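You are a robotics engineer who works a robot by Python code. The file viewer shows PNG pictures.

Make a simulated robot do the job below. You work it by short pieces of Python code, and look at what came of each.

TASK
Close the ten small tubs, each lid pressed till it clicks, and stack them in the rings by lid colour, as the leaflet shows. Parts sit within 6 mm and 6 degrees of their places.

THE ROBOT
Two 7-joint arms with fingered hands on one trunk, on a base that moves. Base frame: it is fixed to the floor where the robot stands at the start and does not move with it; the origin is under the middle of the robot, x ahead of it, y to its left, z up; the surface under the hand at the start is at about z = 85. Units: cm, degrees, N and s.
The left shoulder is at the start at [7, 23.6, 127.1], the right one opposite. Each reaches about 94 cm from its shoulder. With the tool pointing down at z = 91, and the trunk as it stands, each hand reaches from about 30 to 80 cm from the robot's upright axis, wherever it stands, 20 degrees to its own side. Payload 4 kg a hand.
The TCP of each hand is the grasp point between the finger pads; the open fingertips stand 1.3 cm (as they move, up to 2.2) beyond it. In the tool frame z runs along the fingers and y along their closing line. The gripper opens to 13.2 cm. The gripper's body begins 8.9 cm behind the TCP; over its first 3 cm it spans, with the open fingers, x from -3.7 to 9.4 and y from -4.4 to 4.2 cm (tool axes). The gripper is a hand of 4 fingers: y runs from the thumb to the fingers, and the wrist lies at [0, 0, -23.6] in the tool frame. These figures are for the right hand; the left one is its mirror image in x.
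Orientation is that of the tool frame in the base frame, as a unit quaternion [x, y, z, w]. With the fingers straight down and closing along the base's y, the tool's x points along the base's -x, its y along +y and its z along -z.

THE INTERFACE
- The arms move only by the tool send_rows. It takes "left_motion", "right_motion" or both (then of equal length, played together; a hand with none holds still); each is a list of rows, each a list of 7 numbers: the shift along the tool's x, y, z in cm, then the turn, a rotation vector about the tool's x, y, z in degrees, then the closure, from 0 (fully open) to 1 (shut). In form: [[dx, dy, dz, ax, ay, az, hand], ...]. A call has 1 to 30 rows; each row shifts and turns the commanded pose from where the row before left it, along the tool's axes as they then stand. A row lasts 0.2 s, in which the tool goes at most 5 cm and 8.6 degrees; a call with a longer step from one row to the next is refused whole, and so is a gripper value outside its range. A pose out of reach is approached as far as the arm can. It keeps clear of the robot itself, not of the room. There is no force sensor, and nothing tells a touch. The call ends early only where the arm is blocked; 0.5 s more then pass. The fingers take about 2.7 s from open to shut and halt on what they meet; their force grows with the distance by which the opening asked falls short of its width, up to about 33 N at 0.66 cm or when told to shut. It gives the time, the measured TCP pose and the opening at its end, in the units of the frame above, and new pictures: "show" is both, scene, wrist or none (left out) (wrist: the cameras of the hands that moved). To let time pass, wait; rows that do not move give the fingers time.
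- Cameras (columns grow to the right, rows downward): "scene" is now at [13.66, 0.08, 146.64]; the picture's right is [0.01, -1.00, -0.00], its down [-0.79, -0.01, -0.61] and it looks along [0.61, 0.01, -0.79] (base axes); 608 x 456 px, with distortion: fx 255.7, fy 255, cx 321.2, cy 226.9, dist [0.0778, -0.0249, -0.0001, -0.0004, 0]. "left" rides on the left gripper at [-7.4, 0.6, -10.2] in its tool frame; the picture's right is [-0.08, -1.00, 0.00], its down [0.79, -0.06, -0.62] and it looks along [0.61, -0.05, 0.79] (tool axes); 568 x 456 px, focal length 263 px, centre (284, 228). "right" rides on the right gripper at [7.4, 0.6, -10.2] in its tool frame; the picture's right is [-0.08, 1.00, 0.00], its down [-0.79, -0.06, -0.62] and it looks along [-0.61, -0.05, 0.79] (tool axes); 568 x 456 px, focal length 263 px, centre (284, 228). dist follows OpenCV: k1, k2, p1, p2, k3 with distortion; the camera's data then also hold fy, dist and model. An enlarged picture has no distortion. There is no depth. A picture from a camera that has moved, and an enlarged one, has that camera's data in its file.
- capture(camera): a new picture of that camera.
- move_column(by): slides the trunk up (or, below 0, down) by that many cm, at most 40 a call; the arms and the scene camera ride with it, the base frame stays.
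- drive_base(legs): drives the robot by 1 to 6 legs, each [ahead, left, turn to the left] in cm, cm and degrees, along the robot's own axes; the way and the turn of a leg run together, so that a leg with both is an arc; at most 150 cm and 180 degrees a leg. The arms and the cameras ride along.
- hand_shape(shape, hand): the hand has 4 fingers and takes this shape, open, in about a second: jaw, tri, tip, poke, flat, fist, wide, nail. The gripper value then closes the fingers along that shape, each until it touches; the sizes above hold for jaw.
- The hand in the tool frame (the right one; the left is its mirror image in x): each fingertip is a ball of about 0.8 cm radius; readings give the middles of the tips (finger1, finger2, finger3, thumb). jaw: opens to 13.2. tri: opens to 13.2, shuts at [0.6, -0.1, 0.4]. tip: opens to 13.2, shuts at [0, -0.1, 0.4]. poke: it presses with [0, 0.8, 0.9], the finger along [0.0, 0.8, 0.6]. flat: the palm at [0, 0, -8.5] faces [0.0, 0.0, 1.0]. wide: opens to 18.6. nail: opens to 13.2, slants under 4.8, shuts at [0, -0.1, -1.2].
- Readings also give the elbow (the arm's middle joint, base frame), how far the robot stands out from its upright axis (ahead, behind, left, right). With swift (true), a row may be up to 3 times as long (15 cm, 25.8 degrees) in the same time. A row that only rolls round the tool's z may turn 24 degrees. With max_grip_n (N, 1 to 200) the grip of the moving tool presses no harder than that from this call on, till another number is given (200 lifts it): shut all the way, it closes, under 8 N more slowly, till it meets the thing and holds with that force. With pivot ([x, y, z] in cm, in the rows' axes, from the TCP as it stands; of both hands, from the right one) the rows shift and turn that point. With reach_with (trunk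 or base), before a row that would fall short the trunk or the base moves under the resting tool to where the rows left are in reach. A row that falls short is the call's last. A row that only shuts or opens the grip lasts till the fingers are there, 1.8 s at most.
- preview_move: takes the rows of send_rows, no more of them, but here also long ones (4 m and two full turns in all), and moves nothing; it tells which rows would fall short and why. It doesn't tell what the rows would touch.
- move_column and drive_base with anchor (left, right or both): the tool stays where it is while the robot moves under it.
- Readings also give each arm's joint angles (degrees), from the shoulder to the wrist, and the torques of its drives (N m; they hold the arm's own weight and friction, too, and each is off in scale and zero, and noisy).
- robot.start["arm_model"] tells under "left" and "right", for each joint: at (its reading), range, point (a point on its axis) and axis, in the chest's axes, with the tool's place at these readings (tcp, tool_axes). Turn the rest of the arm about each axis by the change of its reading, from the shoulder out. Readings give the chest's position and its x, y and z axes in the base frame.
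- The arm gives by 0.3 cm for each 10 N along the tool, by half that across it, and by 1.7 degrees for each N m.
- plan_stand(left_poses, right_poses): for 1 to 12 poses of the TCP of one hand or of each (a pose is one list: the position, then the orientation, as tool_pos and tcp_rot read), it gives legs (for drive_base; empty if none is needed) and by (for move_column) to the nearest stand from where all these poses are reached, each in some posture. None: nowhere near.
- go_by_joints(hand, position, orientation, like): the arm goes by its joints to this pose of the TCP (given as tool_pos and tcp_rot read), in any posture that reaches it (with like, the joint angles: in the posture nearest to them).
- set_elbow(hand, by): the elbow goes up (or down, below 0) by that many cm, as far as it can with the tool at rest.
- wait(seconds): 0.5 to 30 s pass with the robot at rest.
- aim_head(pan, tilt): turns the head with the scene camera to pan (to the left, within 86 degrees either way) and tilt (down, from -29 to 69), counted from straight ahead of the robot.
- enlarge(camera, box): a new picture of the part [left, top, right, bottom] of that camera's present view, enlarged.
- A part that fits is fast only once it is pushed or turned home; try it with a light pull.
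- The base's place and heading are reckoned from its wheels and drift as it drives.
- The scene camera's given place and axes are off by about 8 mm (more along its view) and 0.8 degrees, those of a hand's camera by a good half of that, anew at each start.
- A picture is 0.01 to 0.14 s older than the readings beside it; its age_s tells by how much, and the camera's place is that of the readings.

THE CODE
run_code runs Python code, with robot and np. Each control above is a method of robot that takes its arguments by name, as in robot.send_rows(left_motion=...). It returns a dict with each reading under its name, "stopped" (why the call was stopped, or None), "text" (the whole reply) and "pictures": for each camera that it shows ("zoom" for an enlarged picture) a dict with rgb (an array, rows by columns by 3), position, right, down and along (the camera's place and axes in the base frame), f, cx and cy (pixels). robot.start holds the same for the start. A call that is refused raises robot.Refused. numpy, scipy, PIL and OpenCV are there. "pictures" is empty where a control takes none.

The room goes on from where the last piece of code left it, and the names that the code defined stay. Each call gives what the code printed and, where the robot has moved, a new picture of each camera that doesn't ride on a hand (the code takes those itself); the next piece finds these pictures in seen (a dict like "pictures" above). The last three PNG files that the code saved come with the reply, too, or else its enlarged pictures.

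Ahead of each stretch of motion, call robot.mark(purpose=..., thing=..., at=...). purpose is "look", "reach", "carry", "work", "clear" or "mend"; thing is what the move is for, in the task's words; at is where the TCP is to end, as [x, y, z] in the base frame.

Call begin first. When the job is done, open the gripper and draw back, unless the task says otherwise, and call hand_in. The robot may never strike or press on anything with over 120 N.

Request:
begin()

```text
The code runs in /workdir/runs/start0.
t: 0.0
left_tool_pos: [46.3, 14.64, 116.56]
left_tcp_rot: [0.0, 1.0, 0.0, -0.001]
left_opening: 13.19
left_shape: jaw
left_fingertips: [[-2.31, 7.35, 0.5], [0.01, 7.43, 0.48], [2.3, 7.36, 0.52], [-0.01, -7.56, 0.38]]
left_joint angles: [132.8, 32.2, -107.0, 111.5, -83.7, 35.5, -104.1]
left_joint torques: [12.7, -2.06, 7.58, -4.95, -0.02, -0.24, 0.1]
left_elbow: [30.56, 39.38, 147.51]
right_tool_pos: [44.91, -18.42, 114.23]
right_tcp_rot: [0.0, 1.0, 0.0, 0.0]
right_opening: 13.2
right_shape: jaw
right_fingertips: [[2.32, 7.42, 0.51], [-0.02, 7.43, 0.49], [-2.34, 7.47, 0.51], [-0.1, -7.49, 0.47]]
right_joint angles: [131.8, 39.1, -108.1, 117.8, -83.7, 32.3, 75.3]
right_joint torques: [13.05, -3.66, 5.39, -4.04, 0.09, 0.07, 0.24]
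right_elbow: [29.18, -43.12, 145.66]
trunk travel left (down, up): [-75.0, 19.0]
robot x, y, heading: [-0.1, -0.31, 0.0]
stands out: [56.3, 28.8, 46.8, 50.6]
chest position: [0.42, 0.03, 126.94]
chest axes: [[1.0, 0.0, -0.0033], [0.0, 1.0, 0.0002], [0.0033, -0.0002, 1.0]]
head pan, tilt: [0.7, 51.9]
at 0 s; pictures: scene
```

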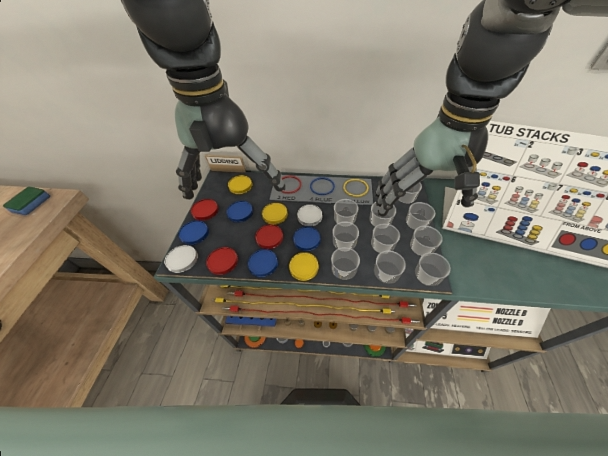

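```python
from PIL import Image
import json
print(robot.start.keys())
print(robot.start["arm_model"])
r=robot.enlarge(camera="scene", box=[440,110,608,270])
z=r["pictures"]["zoom"]; print({k:v for k,v in z.items() if k!='rgb'}, z['rgb'].shape)
Image.fromarray(z['rgb']).save('leaf.png')
r=robot.enlarge(camera="scene", box=[150,140,330,300])
Image.fromarray(r["pictures"]["zoom"]['rgb']).save('lids.png')
r=robot.enlarge(camera="scene", box=[270,150,470,300])
Image.fromarray(r["pictures"]["zoom"]['rgb']).save('tubs.png')
print({k:v for k,v in robot.start['pictures']['scene'].items() if k!='rgb'})
```

```text
dict_keys(['stopped', 'text', 't', 'left_tool_pos', 'left_tcp_rot', 'left_opening', 'left_shape', 'left_fingertips', 'left_joint angles', 'left_joint torques', 'left_elbow', 'right_tool_pos', 'right_tcp_rot', 'right_opening', 'right_shape', 'right_fingertips', 'right_joint angles', 'right_joint torques', 'right_elbow', 'trunk travel left (down, up)', 'robot x, y, heading', 'stands out', 'chest position', 'chest axes', 'head pan, tilt', 'pictures', 'arm_model'])
{'left': {'at': [132.77, 32.2, -107.02, 111.53, -83.68, 35.51, -104.12], 'range': [[-66.0, 170.0], [-23.0, 147.0], [-147.0, 147.0], [2.0, 144.0], [-84.0, 84.0], [-115.0, 115.0], [-172.0, 172.0]], 'point': [[6.58, 16.25, 0.05], [6.58, 23.57, 0.05], [13.03, 29.12, 6.05], [29.89, 39.54, 20.49], [40.91, 13.6, 19.87], [45.37, 14.71, 13.5], [45.4, 14.71, 8.0]], 'axis': [[0.0, -1.0, 0.0002], [-0.6814, 0.0001, 0.7319], [-0.6193, -0.5329, -0.5766], [0.5374, 0.2476, -0.8062], [-0.7862, -0.1989, -0.5852], [-0.2442, 0.9697, -0.0014], [-0.0055, 0.0001, 1.0]], 'slides': [False, False, False, False, False, False, False], 'tcp': [45.5, 14.71, -10.13], 'tool_axes': [[-1.0, -0.0003, -0.0055], [-0.0003, 1.0, -0.0001], [0.0055, -0.0001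, -1.0]]}, 'right': {'at': [131.79, 39.14, -108.11, 117.78, -83.69, 32.25, 75.3], 'range': [[-66.0, 170.0], [-23.0, 147.0], [-147.0, 147.0], [2.0, 144.0], [-84.0, 84.0], [-115.0, 115.0], [-172.0, 172.0]], 'point': [[6.58, -16.21, 0.05], [6.58, -23.53, 0.05], [12.59, -30.11, 5.46], [28.66, -43.14, 18.61], [39.9, -17.3, 17.74], [43.99, -18.36, 11.13], [44.02, -18.36, 5.63]], 'axis': [[0.0, -1.0, 0.0002], [0.6689, -0.0001, -0.7434], [0.5766, -0.6312, 0.5189], [-0.4899, 0.2412, 0.8378], [0.8149, -0.2148, 0.5384], [0.254, 0.9672, 0.0014], [0.0058, -0.0001, -1.0]], 'slides': [False, False, False, False, False, False, False], 'tcp': [44.12, -18.37, -12.51], 'tool_axes': [[-1.0, 0.0002, -0.0058], [0.0002, 1.0, -0.0001], [0.0058, -0.0001, -1.0]]}}
{'position': array([1.3660e+01, 8.0000e-02, 1.4664e+02]), 'right': array([ 1.200e-02, -9.999e-01, -2.000e-04]), 'down': array([-0.7888, -0.0094, -0.6146]), 'along': array([ 0.6146,  0.0075, -0.7888]), 'f': 741.7, 'cx': -258.1, 'cy': 330.9, 'age_s': 0.122} (454, 608, 3)
{'position': array([1.3660e+01, 8.0000e-02, 1.4664e+02]), 'right': array([ 1.200e-02, -9.999e-01, -2.000e-04]), 'down': array([-0.7888, -0.0094, -0.6146]), 'along': array([ 0.6146,  0.0075, -0.7888]), 'f': 255.7, 'cx': 321.2, 'cy': 226.9, 'fy': 255.0, 'dist': array([ 0.0778, -0.0249, -0.0001, -0.0004,  0.    ]), 'model': 'radial', 'age_s': 0.122}
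at 0 s; pictures: leaf.png, lids.png, tubs.png
```

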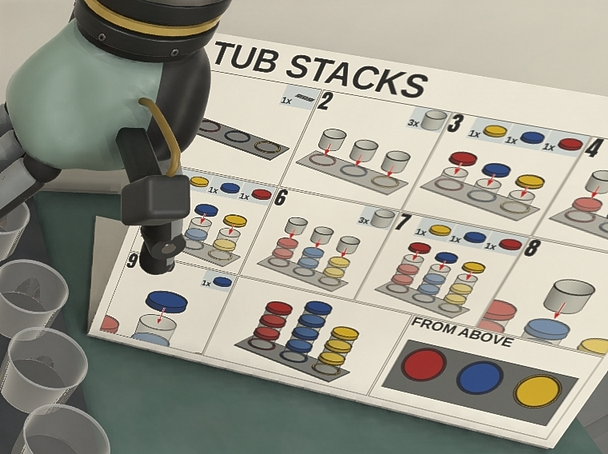

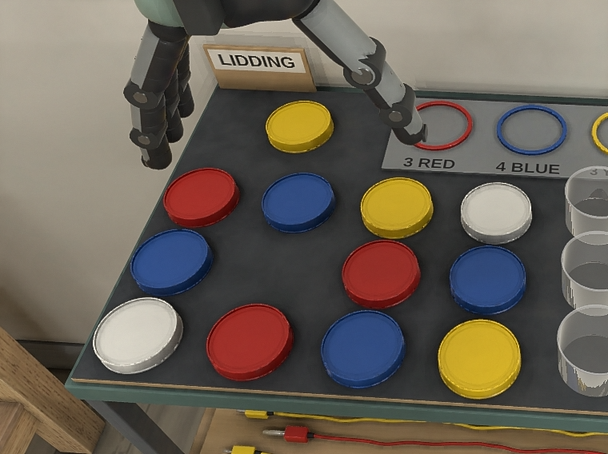

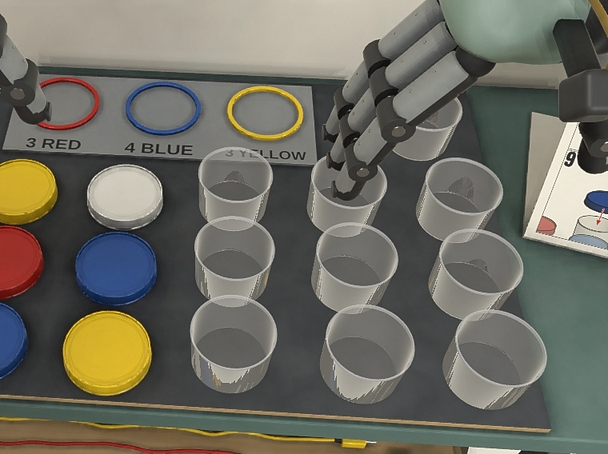

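```python
pl=robot.capture(camera="left")["pictures"]["left"]
pr=robot.capture(camera="right")["pictures"]["right"]
Image.fromarray(pl['rgb']).save('l.png');Image.fromarray(pr['rgb']).save('r.png')
print({k:v for k,v in pl.items() if k!='rgb'});print({k:v for k,v in pr.items() if k!='rgb'})
r=robot.enlarge(camera="scene", box=[490,160,608,265])
Image.fromarray(r["pictures"]["zoom"]['rgb']).save('leaf.png')
```

```text
{'position': array([ 53.61,  15.24, 126.82]), 'right': array([ 7.79e-02, -9.97e-01, -9.00e-04]), 'down': array([-0.784 , -0.0618,  0.6177]), 'along': array([-0.6158, -0.0474, -0.7864]), 'f': 262.9, 'cx': 284.0, 'cy': 228.0, 'age_s': 0.13}
{'position': array([ 37.53, -17.99, 124.64]), 'right': array([0.0779, 0.997 , 0.0013]), 'down': array([ 0.7852, -0.0622,  0.6161]), 'along': array([ 0.6143, -0.0469, -0.7877]), 'f': 262.9, 'cx': 284.0, 'cy': 228.0, 'age_s': 0.113}
at 0 s; pictures: l.png, r.png, leaf.png
```

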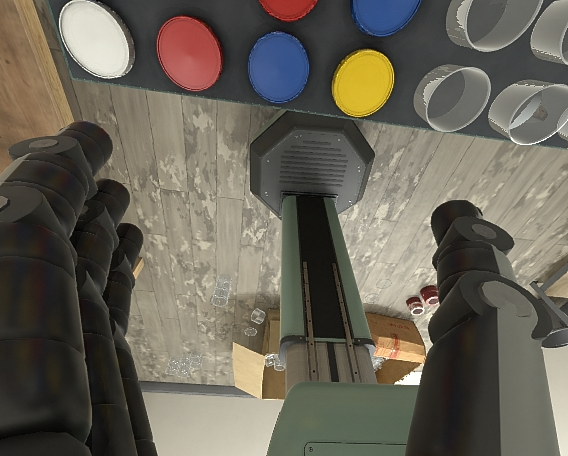

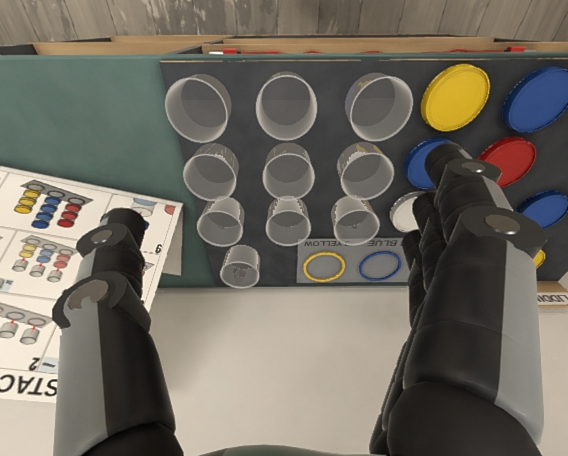

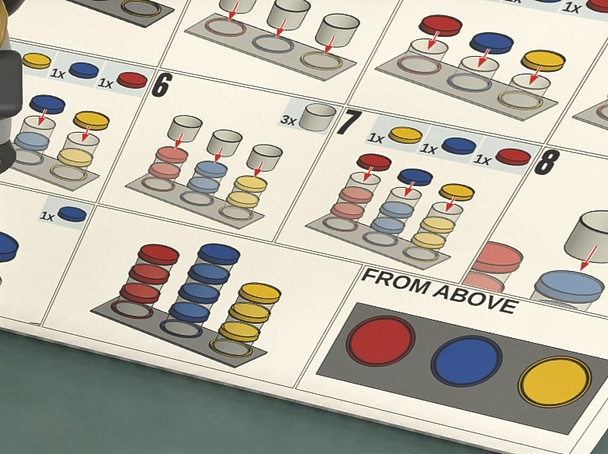

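```python
def zoom(cam, box, name=None):
    z=robot.enlarge(camera=cam, box=box)["pictures"]["zoom"]
    if name: Image.fromarray(z['rgb']).save(name)
    return z
z1=zoom("scene",[240,220,380,300],'a.png')
z2=zoom("right",[250,40,500,200],'b.png')
z3=zoom("left",[230,0,500,150],'c.png')
```

```text
at 0 s; pictures: a.png, b.png, c.png
```

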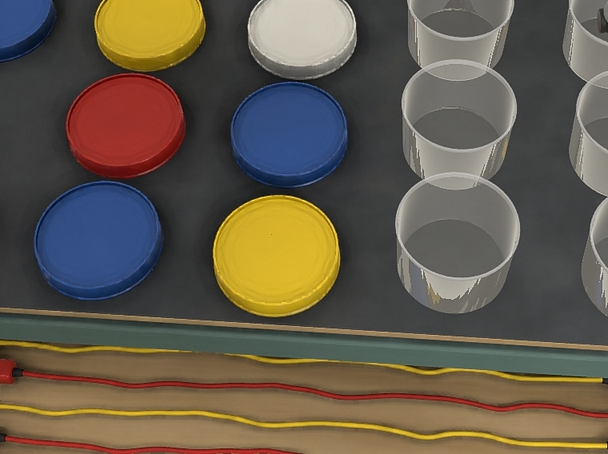

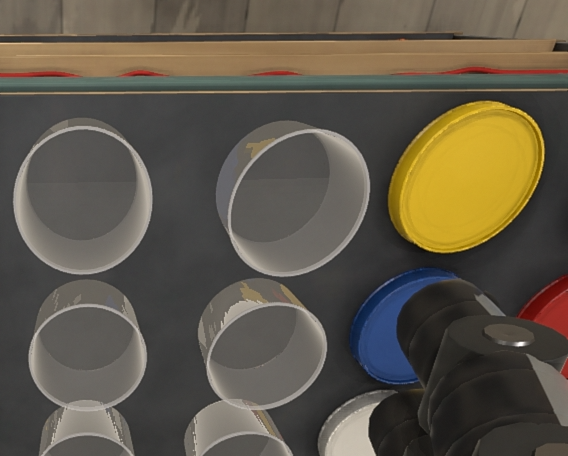

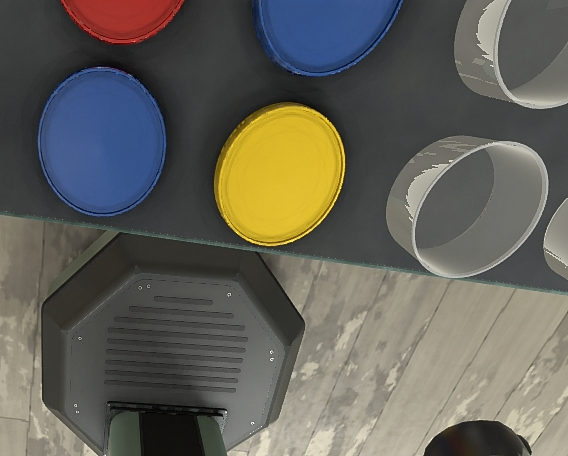

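```python
import cv2, pickle
from scipy.spatial.transform import Rotation as Rot
from scipy.optimize import least_squares
from scipy.ndimage import map_coordinates, gaussian_filter
def camR(p):
    R=np.array([p['right'],p['down'],p['along']],float)
    u,s,vt=np.linalg.svd(R); return u@vt
def proj(p,X):
    X=np.asarray(X,float); c=(X-p['position'])@camR(p).T
    x=c[...,0]/c[...,2]; y=c[...,1]/c[...,2]
    if 'dist' in p and p['dist'] is not None:
        k1,k2,p1,p2,k3=p['dist']; r2=x*x+y*y; d=1+k1*r2+k2*r2*r2+k3*r2**3
        x,y=x*d+2*p1*x*y+p2*(r2+2*x*x), y*d+p1*(r2+2*y*y)+2*p2*x*y
    return np.stack([p['f']*x+p['cx'], p.get('fy',p['f'])*y+p['cy']],-1)
def ray(p,uv):
    uv=np.asarray(uv,float).reshape(-1,2)
    if 'dist' in p and p['dist'] is not None:
        K=np.array([[p['f'],0,p['cx']],[0,p.get('fy',p['f']),p['cy']],[0,0,1]])
        n=cv2.undistortPoints(uv.reshape(-1,1,2),K,np.array(p['dist'])).reshape(-1,2)
    else:
        n=np.stack([(uv[:,0]-p['cx'])/p['f'],(uv[:,1]-p['cy'])/p['f']],-1)
    d=np.c_[n,np.ones(len(n))]@camR(p)
    return d/np.linalg.norm(d,axis=1,keepdims=True)
def back(p,uv,z):
    d=ray(p,uv); t=(z-p['position'][2])/d[:,2]
    return p['position']+d*t[:,None]
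def tri(obs):
    A=np.zeros((3,3));b=np.zeros(3)
    for p,uv in obs:
        d=ray(p,uv)[0]; M=np.eye(3)-np.outer(d,d); A+=M;b+=M@p['position']
    X=np.linalg.solve(A,b)
    return X,[np.linalg.norm(np.cross(X-p['position'],ray(p,uv)[0])) for p,uv in obs]
def ortho(pics,z,xr,yr,res=0.05):
    # image: up = +x, left = +y
    xs=np.arange(xr[1],xr[0],-res); ys=np.arange(yr[1],yr[0],-res)
    X=np.stack(list(np.meshgrid(xs,ys,indexing='ij'))+[np.full((len(xs),len(ys)),z)],-1)
    out=np.zeros(X.shape[:2]+(3,),np.uint8); best=np.zeros(X.shape[:2])
    for p in pics:
        uv=proj(p,X).astype(np.float32); h,w=p['rgb'].shape[:2]
        m=np.minimum(np.minimum(uv[...,0],w-1-uv[...,0]),np.minimum(uv[...,1],h-1-uv[...,1]))
        im=cv2.remap(p['rgb'],uv[...,0]-0.5,uv[...,1]-0.5,cv2.INTER_LINEAR)
        k=m>best; out[k]=im[k]; best[k]=m[k]
    return out
def tiles(cam,x0,y0,x1,y1,w=110,h=84,ov=30):
    T=[]
    nx=int(np.ceil((x1-x0-ov)/(w-ov))); ny=int(np.ceil((y1-y0-ov)/(h-ov)))
    for a in np.linspace(x0,x1-w,max(nx,1)):
        for b in np.linspace(y0,y1-h,max(ny,1)):
            T.append(zoom(cam,[int(a),int(b),int(a)+w,int(b)+h]))
    return T
TS=tiles("scene",155,160,465,300)
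TR=tiles("right",150,45,568,300,w=150,h=120,ov=50)
TL=tiles("left",50,0,568,150,w=150,h=120,ov=50)
print(len(TS),len(TR),len(TL))
for n,T in (('s',TS),('r',TR),('l',TL)):
    Image.fromarray(ortho(T,86,(40,85),(-40,45),0.06)).save('o'+n+'.png')
```

```text
12 12 10
at 0 s; pictures: os.png, or.png, ol.png
```

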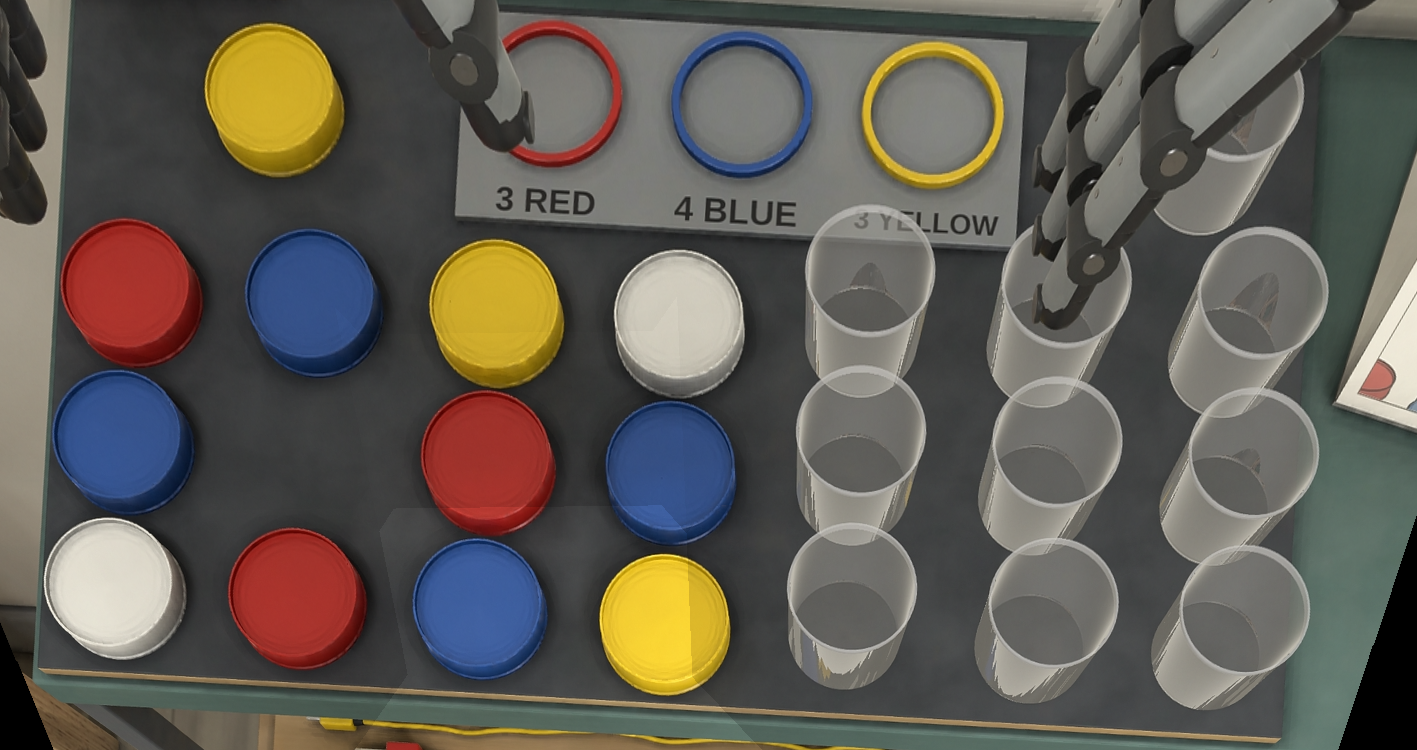

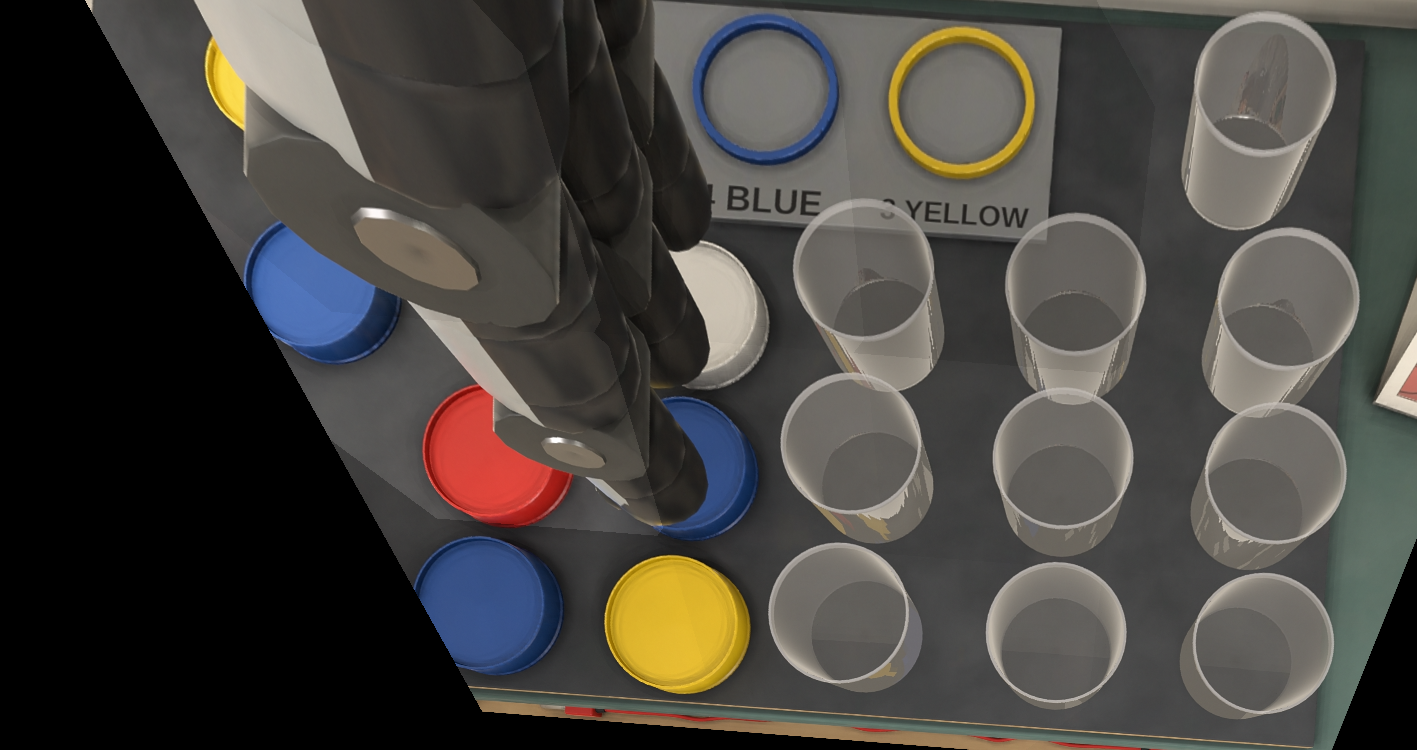

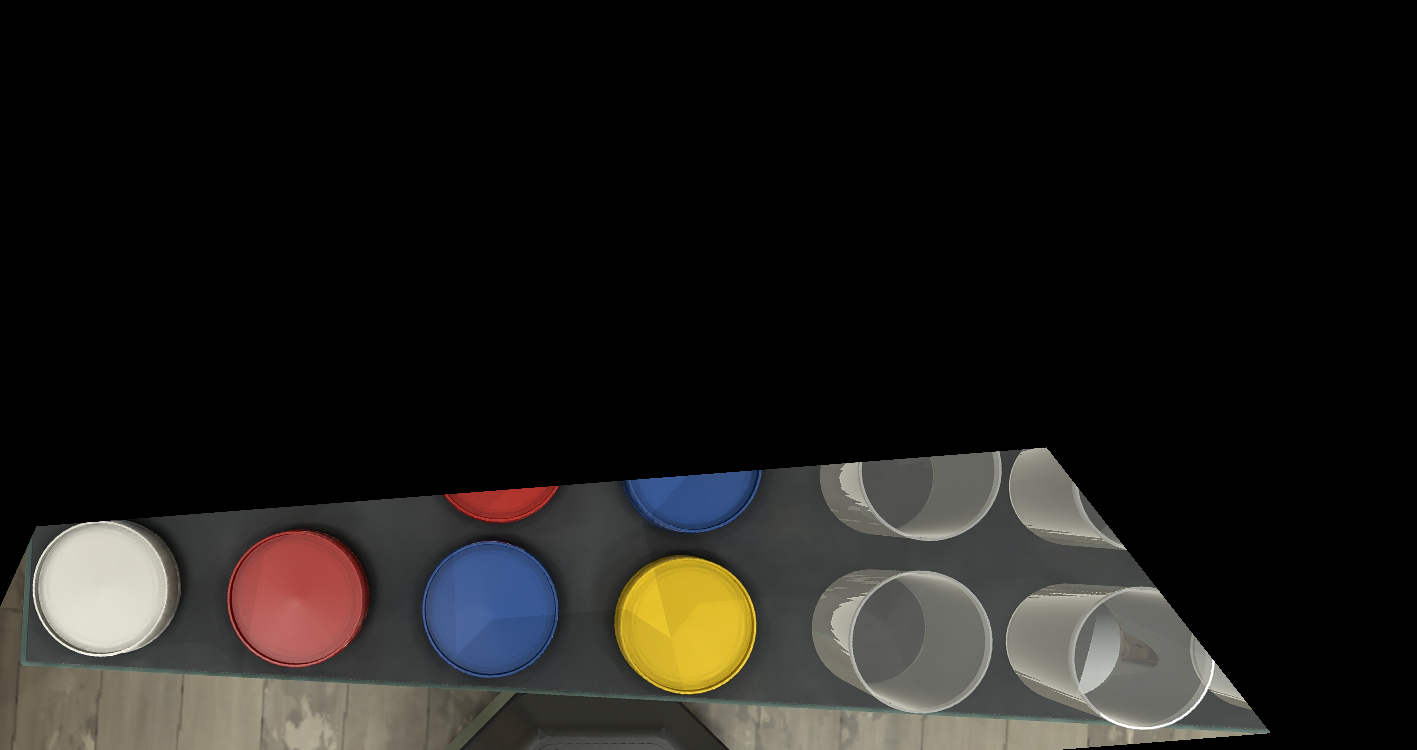

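```python
from scipy.optimize import minimize
def pick_tile(T,X):
    best=None
    for p in T:
        uv=proj(p,X); h,w=p['rgb'].shape[:2]
        m=min(uv[0],w-uv[0],uv[1],h-uv[1])
        if best is None or m>best[0]: best=(m,p)
    return best[1]
def samp(p,X,sig=0.7):
    key='_f%.1f'%sig
    if key not in p: p[key]=cv2.GaussianBlur(p['rgb'].astype(np.float32),(0,0),sig)
    uv=(proj(p,X)-0.5).astype(np.float32)
    return cv2.remap(p[key],uv[...,0],uv[...,1],cv2.INTER_LINEAR,borderMode=cv2.BORDER_REPLICATE)
def fitcirc(p,c0,z,r0,band=0.45,ang=(0,360),search=0.5,mode='sym',verbose=False):
    th=np.radians(np.concatenate([np.arange(a,b,2.0) for a,b in np.reshape(ang,(-1,2))]))
    rs=np.arange(r0-band,r0+band,0.02)
    def prof(c):
        X=np.stack([c[0]+np.outer(np.cos(th),rs),c[1]+np.outer(np.sin(th),rs),np.full((len(th),len(rs)),z)],-1)
        return samp(p,X)
    def sc(c):
        P=prof(c); g=np.diff(P,axis=1); g=np.sign(g)*np.sqrt(np.abs(g))
        return -np.sum(g.mean(0)**2)
    gs=np.arange(-search,search+1e-6,0.1)
    b=min((sc(np.array(c0[:2])+[a,bb]),a,bb) for a in gs for bb in gs)
    s=np.array(c0[:2])+b[1:]
    o=minimize(sc,s,method='Nelder-Mead',options=dict(xatol=0.003,fatol=1e-3,initial_simplex=[s,s+[.05,0],s+[0,.05]]))
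    P=prof(o.x).mean(0).mean(-1)
    return o.x,rs,P,-o.fun
def px2w(u,v): return np.array([85-0.06*v,45-0.06*u])
init={
's':{'Y3':(272,90),'R1':(127,285),'B1':(312,295),'Y1':(495,305),'W1':(679,315),'B2':(119,436),'R2':(487,456),'B3':(671,467),'W2':(109,584),'R3':(294,593),'B4':(479,604),'Y2':(664,620),
     'T00':(852,588),'T01':(1053,603),'T02':(1245,610),'T10':(861,431),'T11':(1057,441),'T12':(1254,453),'T20':(870,270),'T22':(1263,292),'RR':(553,91),'RB':(742,101),'RY':(933,112)},
'r':{'Y2':(672,622),'B4':(481,603),'R2':(490,451),'T00':(839,613),'T01':(1056,632),'T02':(1263,643),'T10':(851,443),'T11':(1063,458),'T12':(1276,473),'T20':(864,269),'T21':(1076,283),'T22':(1289,298),'T32':(1265,83),'RB':(766,87),'RY':(962,100)},
'l':{'W2':(101,588),'R3':(295,598),'B4':(490,609),'Y2':(687,625),'T00':(921,642),'T01':(1143,657)}}
TT={'s':TS,'r':TR,'l':TL}
obs={}
import matplotlib; matplotlib.use('Agg'); import matplotlib.pyplot as plt
fig,ax=plt.subplots(3,3,figsize=(15,10))
for i,cn in enumerate(init):
    for k,uv in init[cn].items():
        c0=px2w(*uv); p=pick_tile(TT[cn],np.r_[c0,86])
        j=0 if k[0]=='T' else (1 if k in('RR','RB','RY') else 2)
        r0={'s':3.8,'r':4.1,'l':4.1}[cn] if j==0 else (4.0 if j==1 else 3.85)
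        c,rs,P,s=fitcirc(p,c0,86,r0,search=0.3)
        obs[cn,k]=(c,rs,P)
        ax[i,j].plot(rs,P,label=k); print(cn,k,c.round(2),(c-c0).round(2),round(s,1))
    for j in range(3): ax[i,j].grid(); ax[i,j].legend(fontsize=6)
plt.savefig('prof.png')
```

```text
Traceback (most recent call last):
  File "code5", line 38, in <module>
    import matplotlib; matplotlib.use('Agg'); import matplotlib.pyplot as plt
    ^^^^^^^^^^^^^^^^^
ModuleNotFoundError: No module named 'matplotlib'
at 0 s; pictures: none, as the robot has not moved
```

```python
def peaks(rs,P,n=3):
    g=np.diff(P); rm=(rs[1:]+rs[:-1])/2
    out=[(round(rm[i],2),round(float(g[i]),1)) for i in range(1,len(g)-1) if abs(g[i])>abs(g[i-1]) and abs(g[i])>=abs(g[i+1])]
    return sorted(sorted(out,key=lambda a:-abs(a[1]))[:n])
for i,cn in enumerate(init):
    for k,uv in init[cn].items():
        c0=px2w(*uv); p=pick_tile(TT[cn],np.r_[c0,86])
        j=0 if k[0]=='T' else (1 if k in('RR','RB','RY') else 2)
        r0={'s':3.8,'r':4.1,'l':4.1}[cn] if j==0 else (4.0 if j==1 else 3.85)
        c,rs,P,s=fitcirc(p,c0,86,r0,search=0.2)
        obs[cn,k]=(c,rs,P)
        print(cn,k,c.round(2),(c-c0).round(2),round(float(s),1),[(float(a),b) for a,b in peaks(rs,P)])
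```

```text
s Y3 [79.75 28.89] [0.15 0.21] 237.5 [(3.45, -1.8), (3.71, 3.8), (3.87, -9.7)]
s R1 [68.06 37.55] [0.16 0.17] 128.7 [(3.49, -1.4), (3.71, 3.8), (3.85, -4.4)]
s B1 [67.44 26.48] [0.14 0.2 ] 144.3 [(3.47, -1.7), (3.71, 3.8), (3.85, -5.0)]
s Y1 [66.8 15.4] [0.1 0.1] 271.3 [(3.53, -2.5), (3.71, 5.2), (3.87, -11.4)]
s W1 [66.18  4.31] [0.08 0.05] 417.2 [(3.55, -3.1), (3.71, 6.7), (3.87, -16.4)]
s B2 [58.99 38.06] [0.15 0.2 ] 156.4 [(3.47, -1.7), (3.71, 4.7), (3.85, -5.6)]
s R2 [57.74 15.9 ] [0.1  0.12] 157.2 [(3.55, -2.0), (3.73, 4.5), (3.87, -5.7)]
s B3 [57.12  4.83] [0.14 0.09] 183.4 [(3.55, -1.8), (3.73, 4.6), (3.87, -6.2)]
s W2 [50.12 38.56] [0.16 0.1 ] 468.6 [(3.51, -4.0), (3.71, 10.7), (3.85, -21.9)]
s R3 [49.5  27.49] [0.08 0.13] 159.3 [(3.53, -2.2), (3.73, 5.4), (3.85, -6.0)]
s B4 [48.87 16.42] [0.11 0.16] 219.2 [(3.57, -2.5), (3.73, 6.5), (3.85, -7.3)]
s Y2 [47.92  5.18] [0.12 0.02] 359.5 [(3.59, -3.6), (3.73, 7.6), (3.87, -16.9)]
s T00 [49.77 -6.11] [0.05 0.01] 265.8 [(3.56, 2.6), (3.74, 6.3), (3.9, -13.0)]
s T01 [ 48.87 -18.2 ] [ 0.05 -0.02] 268.6 [(3.54, 2.8), (3.74, 6.2), (3.9, -13.1)]
s T02 [ 48.44 -29.68] [0.04 0.02] 239.3 [(3.52, 2.6), (3.74, 6.1), (3.9, -11.3)]
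s T10 [59.18 -6.64] [0.04 0.02] 246.3 [(3.7, 4.9), (3.9, -10.2), (4.18, -0.3)]
s T11 [ 58.52 -18.42] [-0.02 -0.  ] 240.3 [(3.52, 2.5), (3.72, 4.7), (3.9, -10.3)]
s T12 [ 57.85 -30.21] [0.03 0.03] 220.7 [(3.48, 2.4), (3.7, 4.5), (3.92, -9.2)]
s T20 [68.75 -7.19] [-0.05  0.01] 246.0 [(3.62, 5.5), (3.92, -7.5), (4.18, -0.2)]
s T22 [ 67.42 -30.72] [-0.06  0.06] 272.1 [(3.6, 5.8), (3.96, -7.6)]
s RR [79.38 11.95] [-0.16  0.13] 138.1 [(3.58, -2.5), (4.08, -2.1), (4.36, 2.3)]
s RB [78.74  0.51] [-0.2   0.03] 215.7 [(3.6, -2.8), (4.12, -2.9), (4.36, 3.0)]
s RY [ 78.26 -10.97] [-0.02  0.01] 388.9 [(3.74, 7.8), (3.92, -0.7), (4.24, -7.2)]
r Y2 [47.71  4.76] [0.03 0.08] 316.9 [(3.65, -2.3), (3.87, 9.9), (4.01, -19.0)]
r B4 [48.85 16.36] [0.03 0.22] 115.4 [(3.55, -1.4), (3.85, 5.2), (3.97, -4.9)]
r R2 [58.02 15.69] [0.08 0.09] 120.6 [(3.57, -2.6), (3.85, 6.3), (3.99, -5.7)]
r T00 [48.26 -5.28] [0.04 0.06] 347.8 [(3.86, 3.4), (4.04, 7.8), (4.22, -22.1)]
r T01 [ 47.08 -18.34] [0.   0.02] 335.9 [(3.92, 2.7), (4.06, 6.5), (4.22, -23.8)]
r T02 [ 46.43 -30.78] [0.01 0.  ] 327.5 [(3.9, 2.8), (4.06, 8.1), (4.24, -19.8)]
r T10 [58.45 -6.01] [0.03 0.05] 264.6 [(3.8, 3.0), (4.04, 5.9), (4.22, -13.5)]
r T11 [ 57.55 -18.75] [0.03 0.03] 292.8 [(3.86, 2.8), (4.04, 5.7), (4.24, -14.2)]
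r T12 [ 56.66 -31.53] [0.04 0.03] 271.4 [(3.84, 2.9), (4.06, 6.1), (4.24, -13.4)]
r T20 [68.81 -6.8 ] [-0.05  0.04] 214.3 [(3.96, 4.4), (4.24, -7.8), (4.5, 0.0)]
r T21 [ 67.98 -19.51] [-0.04  0.05] 239.7 [(3.8, 2.7), (4.02, 4.0), (4.24, -10.0)]
r T22 [ 67.1  -32.29] [-0.02  0.05] 263.5 [(3.82, 2.9), (4.04, 4.0), (4.26, -10.9)]
r T32 [ 79.93 -30.87] [-0.09  0.03] 278.4 [(3.9, 5.4), (4.3, -6.0)]
r RB [79.64 -0.92] [-0.14  0.04] 183.0 [(3.66, -2.6), (3.96, 2.5), (4.24, -2.5)]
r RY [ 79.   -12.66] [0.   0.06] 325.8 [(3.62, -0.6), (3.86, 7.0), (4.38, -6.7)]
l W2 [49.71 39.01] [-0.01  0.07] 618.4 [(3.73, -6.6), (3.93, 23.3), (4.07, -32.2)]
l R3 [49.08 27.32] [-0.04  0.02] 348.6 [(3.83, -7.7), (3.93, 17.3), (4.05, -16.2)]
l B4 [48.45 15.61] [-0.01  0.01] 425.9 [(3.87, -10.2), (3.95, 16.9), (4.09, -13.0)]
l Y2 [47.47  3.74] [-0.03 -0.04] 440.6 [(3.83, -5.7), (3.95, 14.7), (4.09, -23.6)]
l T00 [ 46.5  -10.24] [0.02 0.02] 309.5 [(3.86, 2.7), (4.12, 11.1), (4.28, -19.9)]
l T01 [ 45.53 -23.58] [-0.05  0.  ] 248.4 [(3.74, 1.1), (4.14, 13.2), (4.28, -14.1)]
at 0 s; pictures: none, as the robot has not moved
```

```python
base={'s':TS[0],'r':TR[0],'l':TL[0]}
def outer_r(k,cn):
    c,rs,P=obs[cn,k]; g=np.diff(P); rm=(rs[1:]+rs[:-1])/2
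    i=np.argmin(g); 
    if 0<i<len(g)-1:
        d=0.5*(g[i-1]-g[i+1])/(g[i-1]-2*g[i]+g[i+1]); return rm[i]+d*0.02
    return rm[i]
names=sorted({k for _,k in obs})
def typ(k): return 't' if k[0]=='T' else ('g' if k in('RR','RB','RY') else 'l')
def resid(v,show=False):
    ce={c:v[6*i:6*i+6] for i,c in enumerate('srl')}
    H={'l':v[18],'t':v[19],'g':v[20]}; Rr={'l':v[21],'t':v[22]}
    xy={k:v[23+2*i:25+2*i] for i,k in enumerate(names)}
    out=[]
    for (cn,k),(c,rs,P) in obs.items():
        p=base[cn]; e=ce[cn]; Rm=Rot.from_rotvec(np.radians(e[3:])).as_matrix()
        pos=p['position']+e[:3]
        def tr(q):
            d=Rm@(np.r_[q,86]-p['position']); return (pos+d*(H[typ(k)]-pos[2])/d[2])[:2]
        r=outer_r(k,cn)
        pts=np.array([tr(c+r*np.array(a)) for a in((1,0),(0,1),(-1,0),(0,-1))])
        w=0.04 if typ(k)!='g' else 0.12
        e1=(pts.mean(0)-xy[k]); out+=list(e1/w)
        e2=0
        if typ(k)!='g':
            e2=np.linalg.norm(pts-pts.mean(0),axis=1).mean()-Rr[typ(k)]; out.append(e2/0.03)
        if show: print(cn,k,e1.round(2),round(e2,2))
    for c,sp,sr in(('s',0.6,0.5),('r',0.3,0.3),('l',0.3,0.3)):
        out+=list(ce[c][:3]/sp)+list(ce[c][3:]/sr)
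    return np.array(out)
v0=np.r_[np.zeros(18),87,90,86,3.8,3.7,np.concatenate([[obs[c,k][0] for c in 'srl' if (c,k) in obs][0] for k in names])]
sol=least_squares(resid,v0); v=sol.x
cov=np.linalg.inv(sol.jac.T@sol.jac); sd=np.sqrt(np.diag(cov))
print(v[:18].reshape(3,6).round(2)); print(v[18:23].round(2),sd[18:23].round(2), sol.cost)
XY={k:v[23+2*i:25+2*i] for i,k in enumerate(names)}
for i,k in enumerate(names): print(k,XY[k].round(2),sd[23+2*i:25+2*i].round(2))
_=resid(v,True)
```

```text
[[-0.37 -0.55  1.55  0.03  0.   -0.39]
 [ 0.36  0.28  0.17  0.3   0.07  0.49]
 [-0.27 -0.14 -0.56  0.13  0.08 -0.55]]
[87.85 91.46 87.13  3.84  3.66] [0.46 0.42 0.57 0.04 0.04] 15.336248289557485
B1 [67.   25.47] [0.37 0.36]
B2 [58.67 37.05] [0.32 0.46]
B3 [56.56  3.98] [0.28 0.24]
B4 [48.44 15.58] [0.25 0.28]
R1 [67.69 36.48] [0.38 0.46]
R2 [57.25 15.  ] [0.29 0.28]
R3 [49.14 26.6 ] [0.26 0.36]
RB [78.81 -0.48] [0.57 0.28]
RR [79.54 11.05] [0.59 0.32]
RY [ 78.23 -11.99] [0.56 0.29]
T00 [47.03 -6.47] [0.23 0.22]
T01 [ 46.1  -17.77] [0.23 0.27]
T02 [ 45.62 -28.49] [0.24 0.35]
T10 [55.83 -7.03] [0.27 0.23]
T11 [ 55.12 -18.04] [0.27 0.28]
T12 [ 54.42 -29.05] [0.28 0.36]
T20 [64.77 -7.61] [0.33 0.24]
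T21 [ 64.11 -18.62] [0.33 0.29]
T22 [ 63.39 -29.61] [0.34 0.37]
T32 [ 74.42 -28.3 ] [0.43 0.37]
W1 [65.57  3.41] [0.35 0.24]
W2 [49.83 37.62] [0.28 0.46]
Y1 [66.27 14.44] [0.35 0.29]
Y2 [47.41  4.41] [0.24 0.23]
Y3 [79.26 27.78] [0.47 0.4 ]
s Y3 [0. 0.] 0.01
s R1 [ 0. -0.] 0.0
s B1 [0. 0.] -0.01
s Y1 [0. 0.] 0.01
s W1 [-0.  0.] 0.01
s B2 [0. 0.] -0.0
s R2 [0.01 0.  ] 0.01
s B3 [-0. -0.] 0.01
s W2 [ 0.   -0.01] -0.01
s R3 [ 0. -0.] -0.01
s B4 [-0.   -0.01] -0.0
s Y2 [-0.   -0.01] 0.01
s T00 [-0.  0.] -0.01
s T01 [0.   0.01] -0.01
s T02 [ 0.01 -0.01] -0.01
s T10 [-0.01  0.  ] 0.0
s T11 [0. 0.] 0.0
s T12 [ 0. -0.] 0.0
s T20 [-0.    0.02] 0.01
s T22 [-0.01  0.01] 0.04
s RR [0. 0.] 0
s RB [0.01 0.01] 0
s RY [ 0.02 -0.02] 0
r Y2 [ 0.   -0.01] 0.01
r B4 [0.   0.01] -0.01
r R2 [-0.01 -0.  ] 0.01
r T00 [-0. -0.] -0.01
r T01 [-0.01  0.01] -0.01
r T02 [-0.01  0.01] -0.01
r T10 [ 0.01 -0.  ] -0.0
r T11 [-0. -0.] -0.01
r T12 [-0.  0.] -0.01
r T20 [ 0.   -0.02] 0.01
r T21 [-0.  0.] 0.0
r T22 [ 0.01 -0.01] 0.0
r T32 [-0. -0.] 0.03
r RB [-0.01 -0.01] 0
r RY [-0.02  0.02] 0
l W2 [-0.    0.01] -0.01
l R3 [-0.  0.] -0.02
l B4 [0. 0.] 0.01
l Y2 [-0.    0.01] 0.0
l T00 [ 0. -0.] -0.01
l T01 [ 0.01 -0.02] -0.01
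at 0 s; pictures: none, as the robot has not moved
```

```python
import time
CE={c:v[6*i:6*i+6].copy() for i,c in enumerate('srl')}
def corr(p,e):
    q={k:x for k,x in p.items()}; Rm=Rot.from_rotvec(np.radians(e[3:])).as_matrix()
    q['position']=p['position']+e[:3]
    for k in('right','down','along'): q[k]=Rm@p[k]
    return q
S0=corr(robot.start['pictures']['scene'],CE['s'])
za=zoom("scene",[100,220,240,330],'a.png')
zb=zoom("scene",[180,130,320,220],'b.png')
zc=zoom("left",[220,80,400,240],'c.png')
q=[0,1,0,0]; qL=[1,0,0,0]
try:
    print(robot.plan_stand(left_poses=[[78.2,-12,92]+qL,[79.5,11,92]+qL,[47.4,4.4,87]+qL,[58.7,37,87]+qL,[79.3,27.8,87]+qL,[78.8,-.5,112]+qL],
       right_poses=[[79.5,11,90]+q,[78.2,-12,90]+q,[47,-6.5,90]+q,[45.6,-28.5,90]+q,[78.8,-.5,112]+q])['text'])
except Exception as e: print(e)
```

```text
legs: None
by: None
at 0 s; pictures: scene, a.png, b.png, c.png
```

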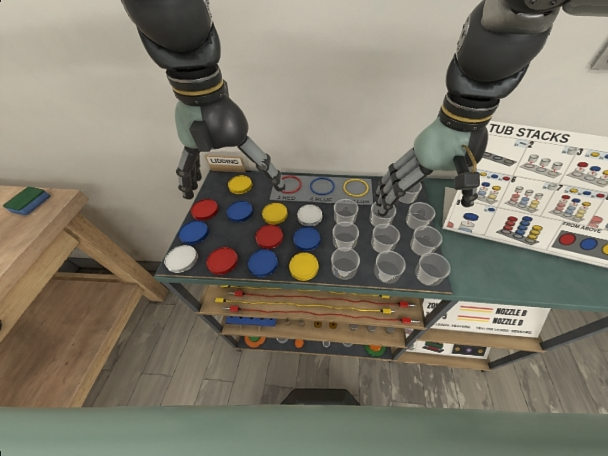

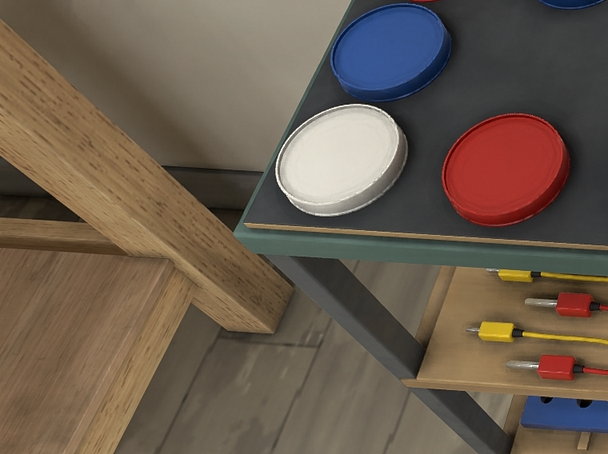

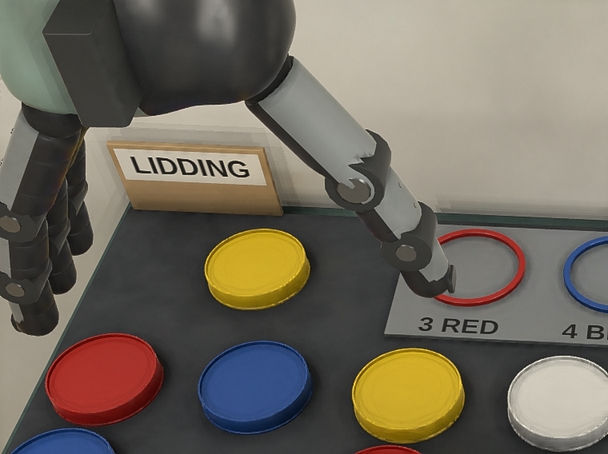

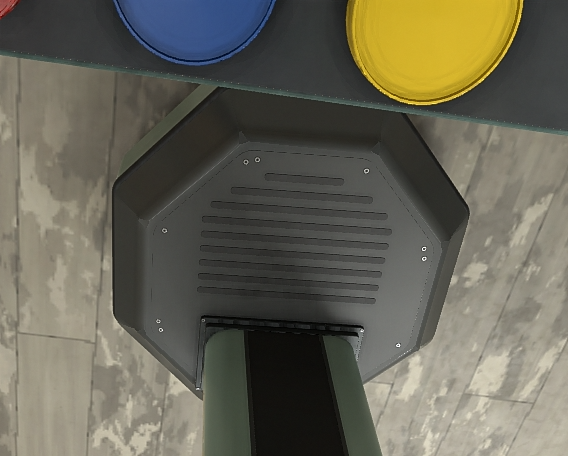

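```python
TSc=[corr(p,CE['s']) for p in TS]; TRc=[corr(p,CE['r']) for p in TR]; TLc=[corr(p,CE['l']) for p in TL]
def o2obs(cn,u,vv):
    X=np.r_[px2w(u,vv),86]; p=pick_tile(TT[cn],X); return corr(p,CE[cn]),proj(p,X)
print('mat corner FR',tri([o2obs('s',1281,739),o2obs('r',1314,746)]))
print('plate corner far R',tri([o2obs('s',1027,41),o2obs('r',1061,29)]))
print('mat corner far R',tri([o2obs('s',1322,51),o2obs('r',1365,41)]))
zac=corr(za,CE['s']); zbc=corr(zb,CE['s'])
print('wall/floor',back(zac,[[200,205],[240,210],[60,193]],0))
print('table back edge',back(zbc,[[300,206],[600,219]],85.5))
print('table front-left',back(zac,[[233,233]],85.5))
print('sign',back(zbc,[[132,208],[283,214]],86))
print('base front', [back(S0,[[295,389],[346,390]],z).round(1) for z in (10,20,30)])
zcc=corr(zc,CE['l'])
print('base corners',[back(zcc,[[114,184],[114,317],[470,205],[434,343],[220,88],[407,113]],z).round(1) for z in (15,25)])
print('shelf edge', [back(S0,[[240,349],[390,359]],z).round(1) for z in (5,12,20)])
print('legs',back(S0,[[237,350],[393,361]],0))
# tub and lid silhouettes
```

```text
mat corner FR (array([ 40.68147381, -33.30539601,  86.13830314]), [np.float64(0.0006648012949233435), np.float64(0.0006648012949191498)])
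plate corner far R (array([ 82.72251733, -17.78459392,  86.88993919]), [np.float64(0.042687864738977024), np.float64(0.042687864739004745)])
mat corner far R (array([ 81.63368103, -35.46798374,  87.22897792]), [np.float64(0.02262905621182511), np.float64(0.022629056211810588)])
wall/floor [[ 93.50632356 111.28060682   0.        ]
 [ 92.66690466 104.71696466   0.        ]
 [ 95.51057042 134.10761079   0.        ]]
table back edge [[88.7248115  26.44385775 85.5       ]
 [87.17160488  1.06201575 85.5       ]]
table front-left [[45.2046614  43.82517623 85.5       ]]
sign [[87.80654474 40.25626917 86.        ]
 [87.09837147 27.46757866 86.        ]]
base front [array([[ 28.1,  11.5,  10. ],
       [ 27.9, -11.5,  10. ]]), array([[ 27.1,  10.6,  20. ],
       [ 26.8, -10.7,  20. ]]), array([[26. ,  9.7, 30. ],
       [25.8, -9.9, 30. ]])]
base corners [array([[ 10.6,  27.1,  15. ],
       [-12.6,  27.3,  15. ],
       [ 11.1, -27.5,  15. ],
       [-13.9, -28.3,  15. ],
       [ 25.3,  12.1,  15. ],
       [ 23.8, -14.7,  15. ]]), array([[ 14.4,  26. ,  25. ],
       [ -6.7,  26.2,  25. ],
       [ 14.9, -23.7,  25. ],
       [ -7.8, -24.4,  25. ],
       [ 27.8,  12.4,  25. ],
       [ 26.5, -12.1,  25. ]])]
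shelf edge [array([[ 45.7,  41.1,   5. ],
       [ 41.4, -34.5,   5. ]]), array([[ 44.1,  39.1,  12. ],
       [ 40. , -32.8,  12. ]]), array([[ 42.3,  36.7,  20. ],
       [ 38.5, -30.9,  20. ]])]
legs [[ 46.34542431  44.00796398   0.        ]
 [ 41.5275855  -37.04946321   0.        ]]
at 0 s; pictures: none, as the robot has not moved
```

```python
AM=robot.start['arm_model']
def fk(h,qd,allpts=False):
    m=AM[h]; R=np.eye(3); t=np.zeros(3); pts=[];axs=[]
    for i in range(7):
        a=np.array(m['axis'][i]); a=a/np.linalg.norm(a); p=np.array(m['point'][i])
        pts.append(R@p+t); axs.append(R@a)
        Ri=Rot.from_rotvec(a*np.radians(qd[i]-m['at'][i])).as_matrix()
        t=t+R@(p-Ri@p); R=R@Ri
    P=R@np.array(m['tcp'])+t; Rt=R@np.array(m['tool_axes']).T
    return (P,Rt,np.array(pts),np.array(axs)) if allpts else (P,Rt)
def Rdown(yaw):  # yaw 0 = start orientation, + = counter-clockwise from above
    return Rot.from_euler('z',yaw,degrees=True).as_matrix()@np.diag([-1.,1,-1])
def ik(h,P,Rt,q0=None,mg=2):
    rg=np.array(AM[h]['range']); lo=rg[:,0]+mg; hi=rg[:,1]-mg
    q0=np.clip(np.array(AM['right']['at'] if q0 is None else q0,float),lo+.01,hi-.01)
    def f(q):
        p,R=fk(h,q); return np.r_[p-P,30*Rot.from_matrix(R@Rt.T).as_rotvec()]
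    def J(q):
        p,R,pts,ax=fk(h,q,True); return np.r_[np.cross(ax,p-pts).T,30*ax.T]*np.pi/180
    s=least_squares(f,q0,jac=J,bounds=(lo,hi),max_nfev=60)
    return s.x,np.linalg.norm(s.fun)
def tochest(P,bx,by,hd,cz):
    Rb=Rot.from_euler('z',hd,degrees=True).as_matrix()
    return Rb.T@(np.array(P,float)-[bx,by,0])-[0.5,0.3,cz],Rb
def reach(h,P,yaw,bx=11,by=0,hd=0,cz=127,q0=None):
    Pc,Rb=tochest(P,bx,by,hd,cz); return ik(h,Pc,Rb.T@Rdown(yaw),q0)
for cz in (127,120,113,106):
    print('cz',cz)
    for h,y0,L in(('right',0,[[79.5,11,90.5],[78.8,-.5,90.5],[79.5,11,102],[78.8,-.5,112],[47,-6.5,90],[47,-6.5,98],[45.6,-28.5,90],[74.4,-28.3,90]]),
                  ('left',180,[[78.2,-12,92],[78.8,-.5,92],[78.2,-12,103],[78.8,-.5,112],[47.4,4.4,87],[47.4,4.4,98],[48.4,15.6,87],[58.7,37,87],[79.3,27.8,87]])):
        print(h,[round(float(reach(h,P,y0,bx=11,cz=cz)[1]),1) for P in L])
```

```text
cz 127
right [4.1, 3.4, 3.7, 0.7, 0.0, 0.0, 0.0, 0.5]
left [4.2, 0.0, 3.9, 1.0, 0.0, 0.0, 0.4, 0.0, 0.0]
cz 120
right [3.7, 3.0, 3.9, 2.2, 0.0, 0.1, 0.0, 0.1]
left [3.9, 0.0, 4.1, 2.4, 0.0, 0.0, 0.0, 0.0, 0.3]
cz 113
right [3.7, 0.0, 4.6, 4.2, 0.1, 0.0, 0.2, 0.0]
left [3.9, 0.2, 4.7, 4.4, 0.0, 0.0, 0.4, 0.0, 0.8]
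cz 106
right [4.1, 0.6, 5.8, 6.5, 0.1, 0.0, 0.1, 0.1]
left [4.3, 1.2, 5.8, 6.7, 0.0, 0.0, 0.2, 0.0, 0.0]
at 0 s; pictures: none, as the robot has not moved
```

```python
rng=np.random.default_rng(0)
def ik(h,P,Rt,q0=None,mg=1,nf=200):
    rg=np.array(AM[h]['range']); lo=rg[:,0]+mg; hi=rg[:,1]-mg
    q0=np.clip(np.array(AM['right']['at'] if q0 is None else q0,float),lo+.01,hi-.01)
    def f(q):
        p,R=fk(h,q); return np.r_[p-P,60*Rot.from_matrix(R@Rt.T).as_rotvec()]
    def J(q):
        p,R,pts,ax=fk(h,q,True); return np.r_[np.cross(ax,p-pts).T,60*ax.T]*np.pi/180
    s=least_squares(f,q0,jac=J,bounds=(lo,hi),max_nfev=nf)
    return s.x,np.linalg.norm(s.fun)
def bestreach(h,P,yaw,**kw):
    b=None
    for q0 in ([131,39,-108,117,-80,32,75],[100,20,-90,40,-80,70,75],[90,0,-45,30,-40,80,30],[80,-10,0,20,0,90,0]):
        q,e=reach(h,P,yaw,q0=q0,**kw)
        if b is None or e<b[1]: b=(q,e)
        if e<0.02: break
    return b
t0=time.time()
for P in ([79.5,11,90.5],[78.8,-.5,90.5],[78.8,-.5,110],[79.5,11,104]):
    for cz in (127,117):
        q,e=bestreach('right',P,0,bx=11,cz=cz); print(P,cz,q.round(0),round(e,2))
print(time.time()-t0)
```

```text
[79.5, 11, 90.5] 127 [  99.  -22. -146.   39.  -47.   48.   78.] 4.94
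[79.5, 11, 90.5] 117 [ 110.  -22. -146.   43.  -47.   56.   80.] 4.42
[78.8, -0.5, 90.5] 127 [  88.  -21. -140.   16.  -70.   47.   46.] 0.0
[78.8, -0.5, 90.5] 117 [ 100.  -19. -138.   22.  -78.   51.   43.] 0.0
[78.8, -0.5, 110] 127 [ 115.  -17. -146.   37.  -68.   64.   55.] 0.36
[78.8, -0.5, 110] 117 [ 127.  -15. -146.   43.  -69.   70.   54.] 3.12
[79.5, 11, 104] 127 [ 114.  -22. -146.   44.  -47.   59.   80.] 4.48
[79.5, 11, 104] 117 [ 123.  -22. -146.   45.  -48.   68.   79.] 5.43
3.428140163421631
at 0 s; pictures: none, as the robot has not moved
```

```python
def qd(yaw): return [float(x) for x in Rot.from_matrix(Rdown(yaw)).as_quat()]
def ps(**kw):
    try: return robot.plan_stand(**kw)['text'].replace('\n',' ')
    except Exception as e: return 'ERR '+str(e)
print('R red',ps(right_poses=[[79.5,11,90.5]+qd(0)]))
print('R blue',ps(right_poses=[[78.8,-.5,90.5]+qd(0),[78.8,-.5,110]+qd(0)]))
print('R yellow',ps(right_poses=[[78.2,-12,90.5]+qd(0)]))
print('L yellow',ps(left_poses=[[78.2,-12,92]+qd(180),[78.2,-12,104]+qd(180)]))
print('both blue',ps(left_poses=[[78.8,-.5,92]+qd(180),[78.8,-.5,112]+qd(180)],right_poses=[[78.8,-.5,90.5]+qd(0),[78.8,-.5,110]+qd(0)]))
print('both cross',ps(left_poses=[[78.2,-12,92]+qd(180)],right_poses=[[79.5,11,90.5]+qd(0)]))
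def multi(h,P,yaw,n=12,**kw):
    rg=np.array(AM[h]['range']); res=[]
    for i in range(n):
        q0=rng.uniform(rg[:,0],rg[:,1]); q,e=reach(h,P,yaw,q0=q0,**kw); res.append((round(e,2),tuple(q.round(0))))
    return sorted(res)[:5]
for r_ in multi('right',[79.5,11,90.5],0,bx=11,cz=117): print(r_[0],np.array(r_[1]))
for r_ in multi('right',[78.8,-.5,110],0,bx=11,cz=127): print(r_[0],np.array(r_[1]))
```

```text
R red legs: [[7.5, 15.0, 0.0], [0.0, 0.0, 30.0]] by: 0.0
R blue legs: [[7.5, 7.5, 0.0], [0.0, 0.0, 30.0]] by: 0.0
R yellow legs: [[7.5, 0.0, 0.0], [0.0, 0.0, 30.0]] by: 0.0
L yellow legs: [[7.5, -15.0, 0.0], [0.0, 0.0, -30.0]] by: 0.0
both blue legs: None by: None
both cross legs: None by: None
2.97 [ 84. -22.  -2.   6. -52. -90. -16.]
4.42 [ 110.  -22. -146.   43.  -47.   56.   80.]
4.42 [ 110.  -22. -146.   43.  -47.   56.   80.]
4.87 [  60.  -22.  -27.   50.   32. -114.  -87.]
6.42 [  91.  -22.  146.    3.   83.   54. -166.]
0.0 [  91.  -15.   24.    4.  -77. -114.    1.]
0.08 [  92.  -15.   22.    3.  -76. -112.    1.]
0.36 [ 115.  -17. -146.   37.  -68.   64.   55.]
2.36 [  85.  -22.  -22.   17.   59. -114. -123.]
3.8 [114. -22. 146.  36.  80.  49. 171.]
at 0 s; pictures: scene
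```

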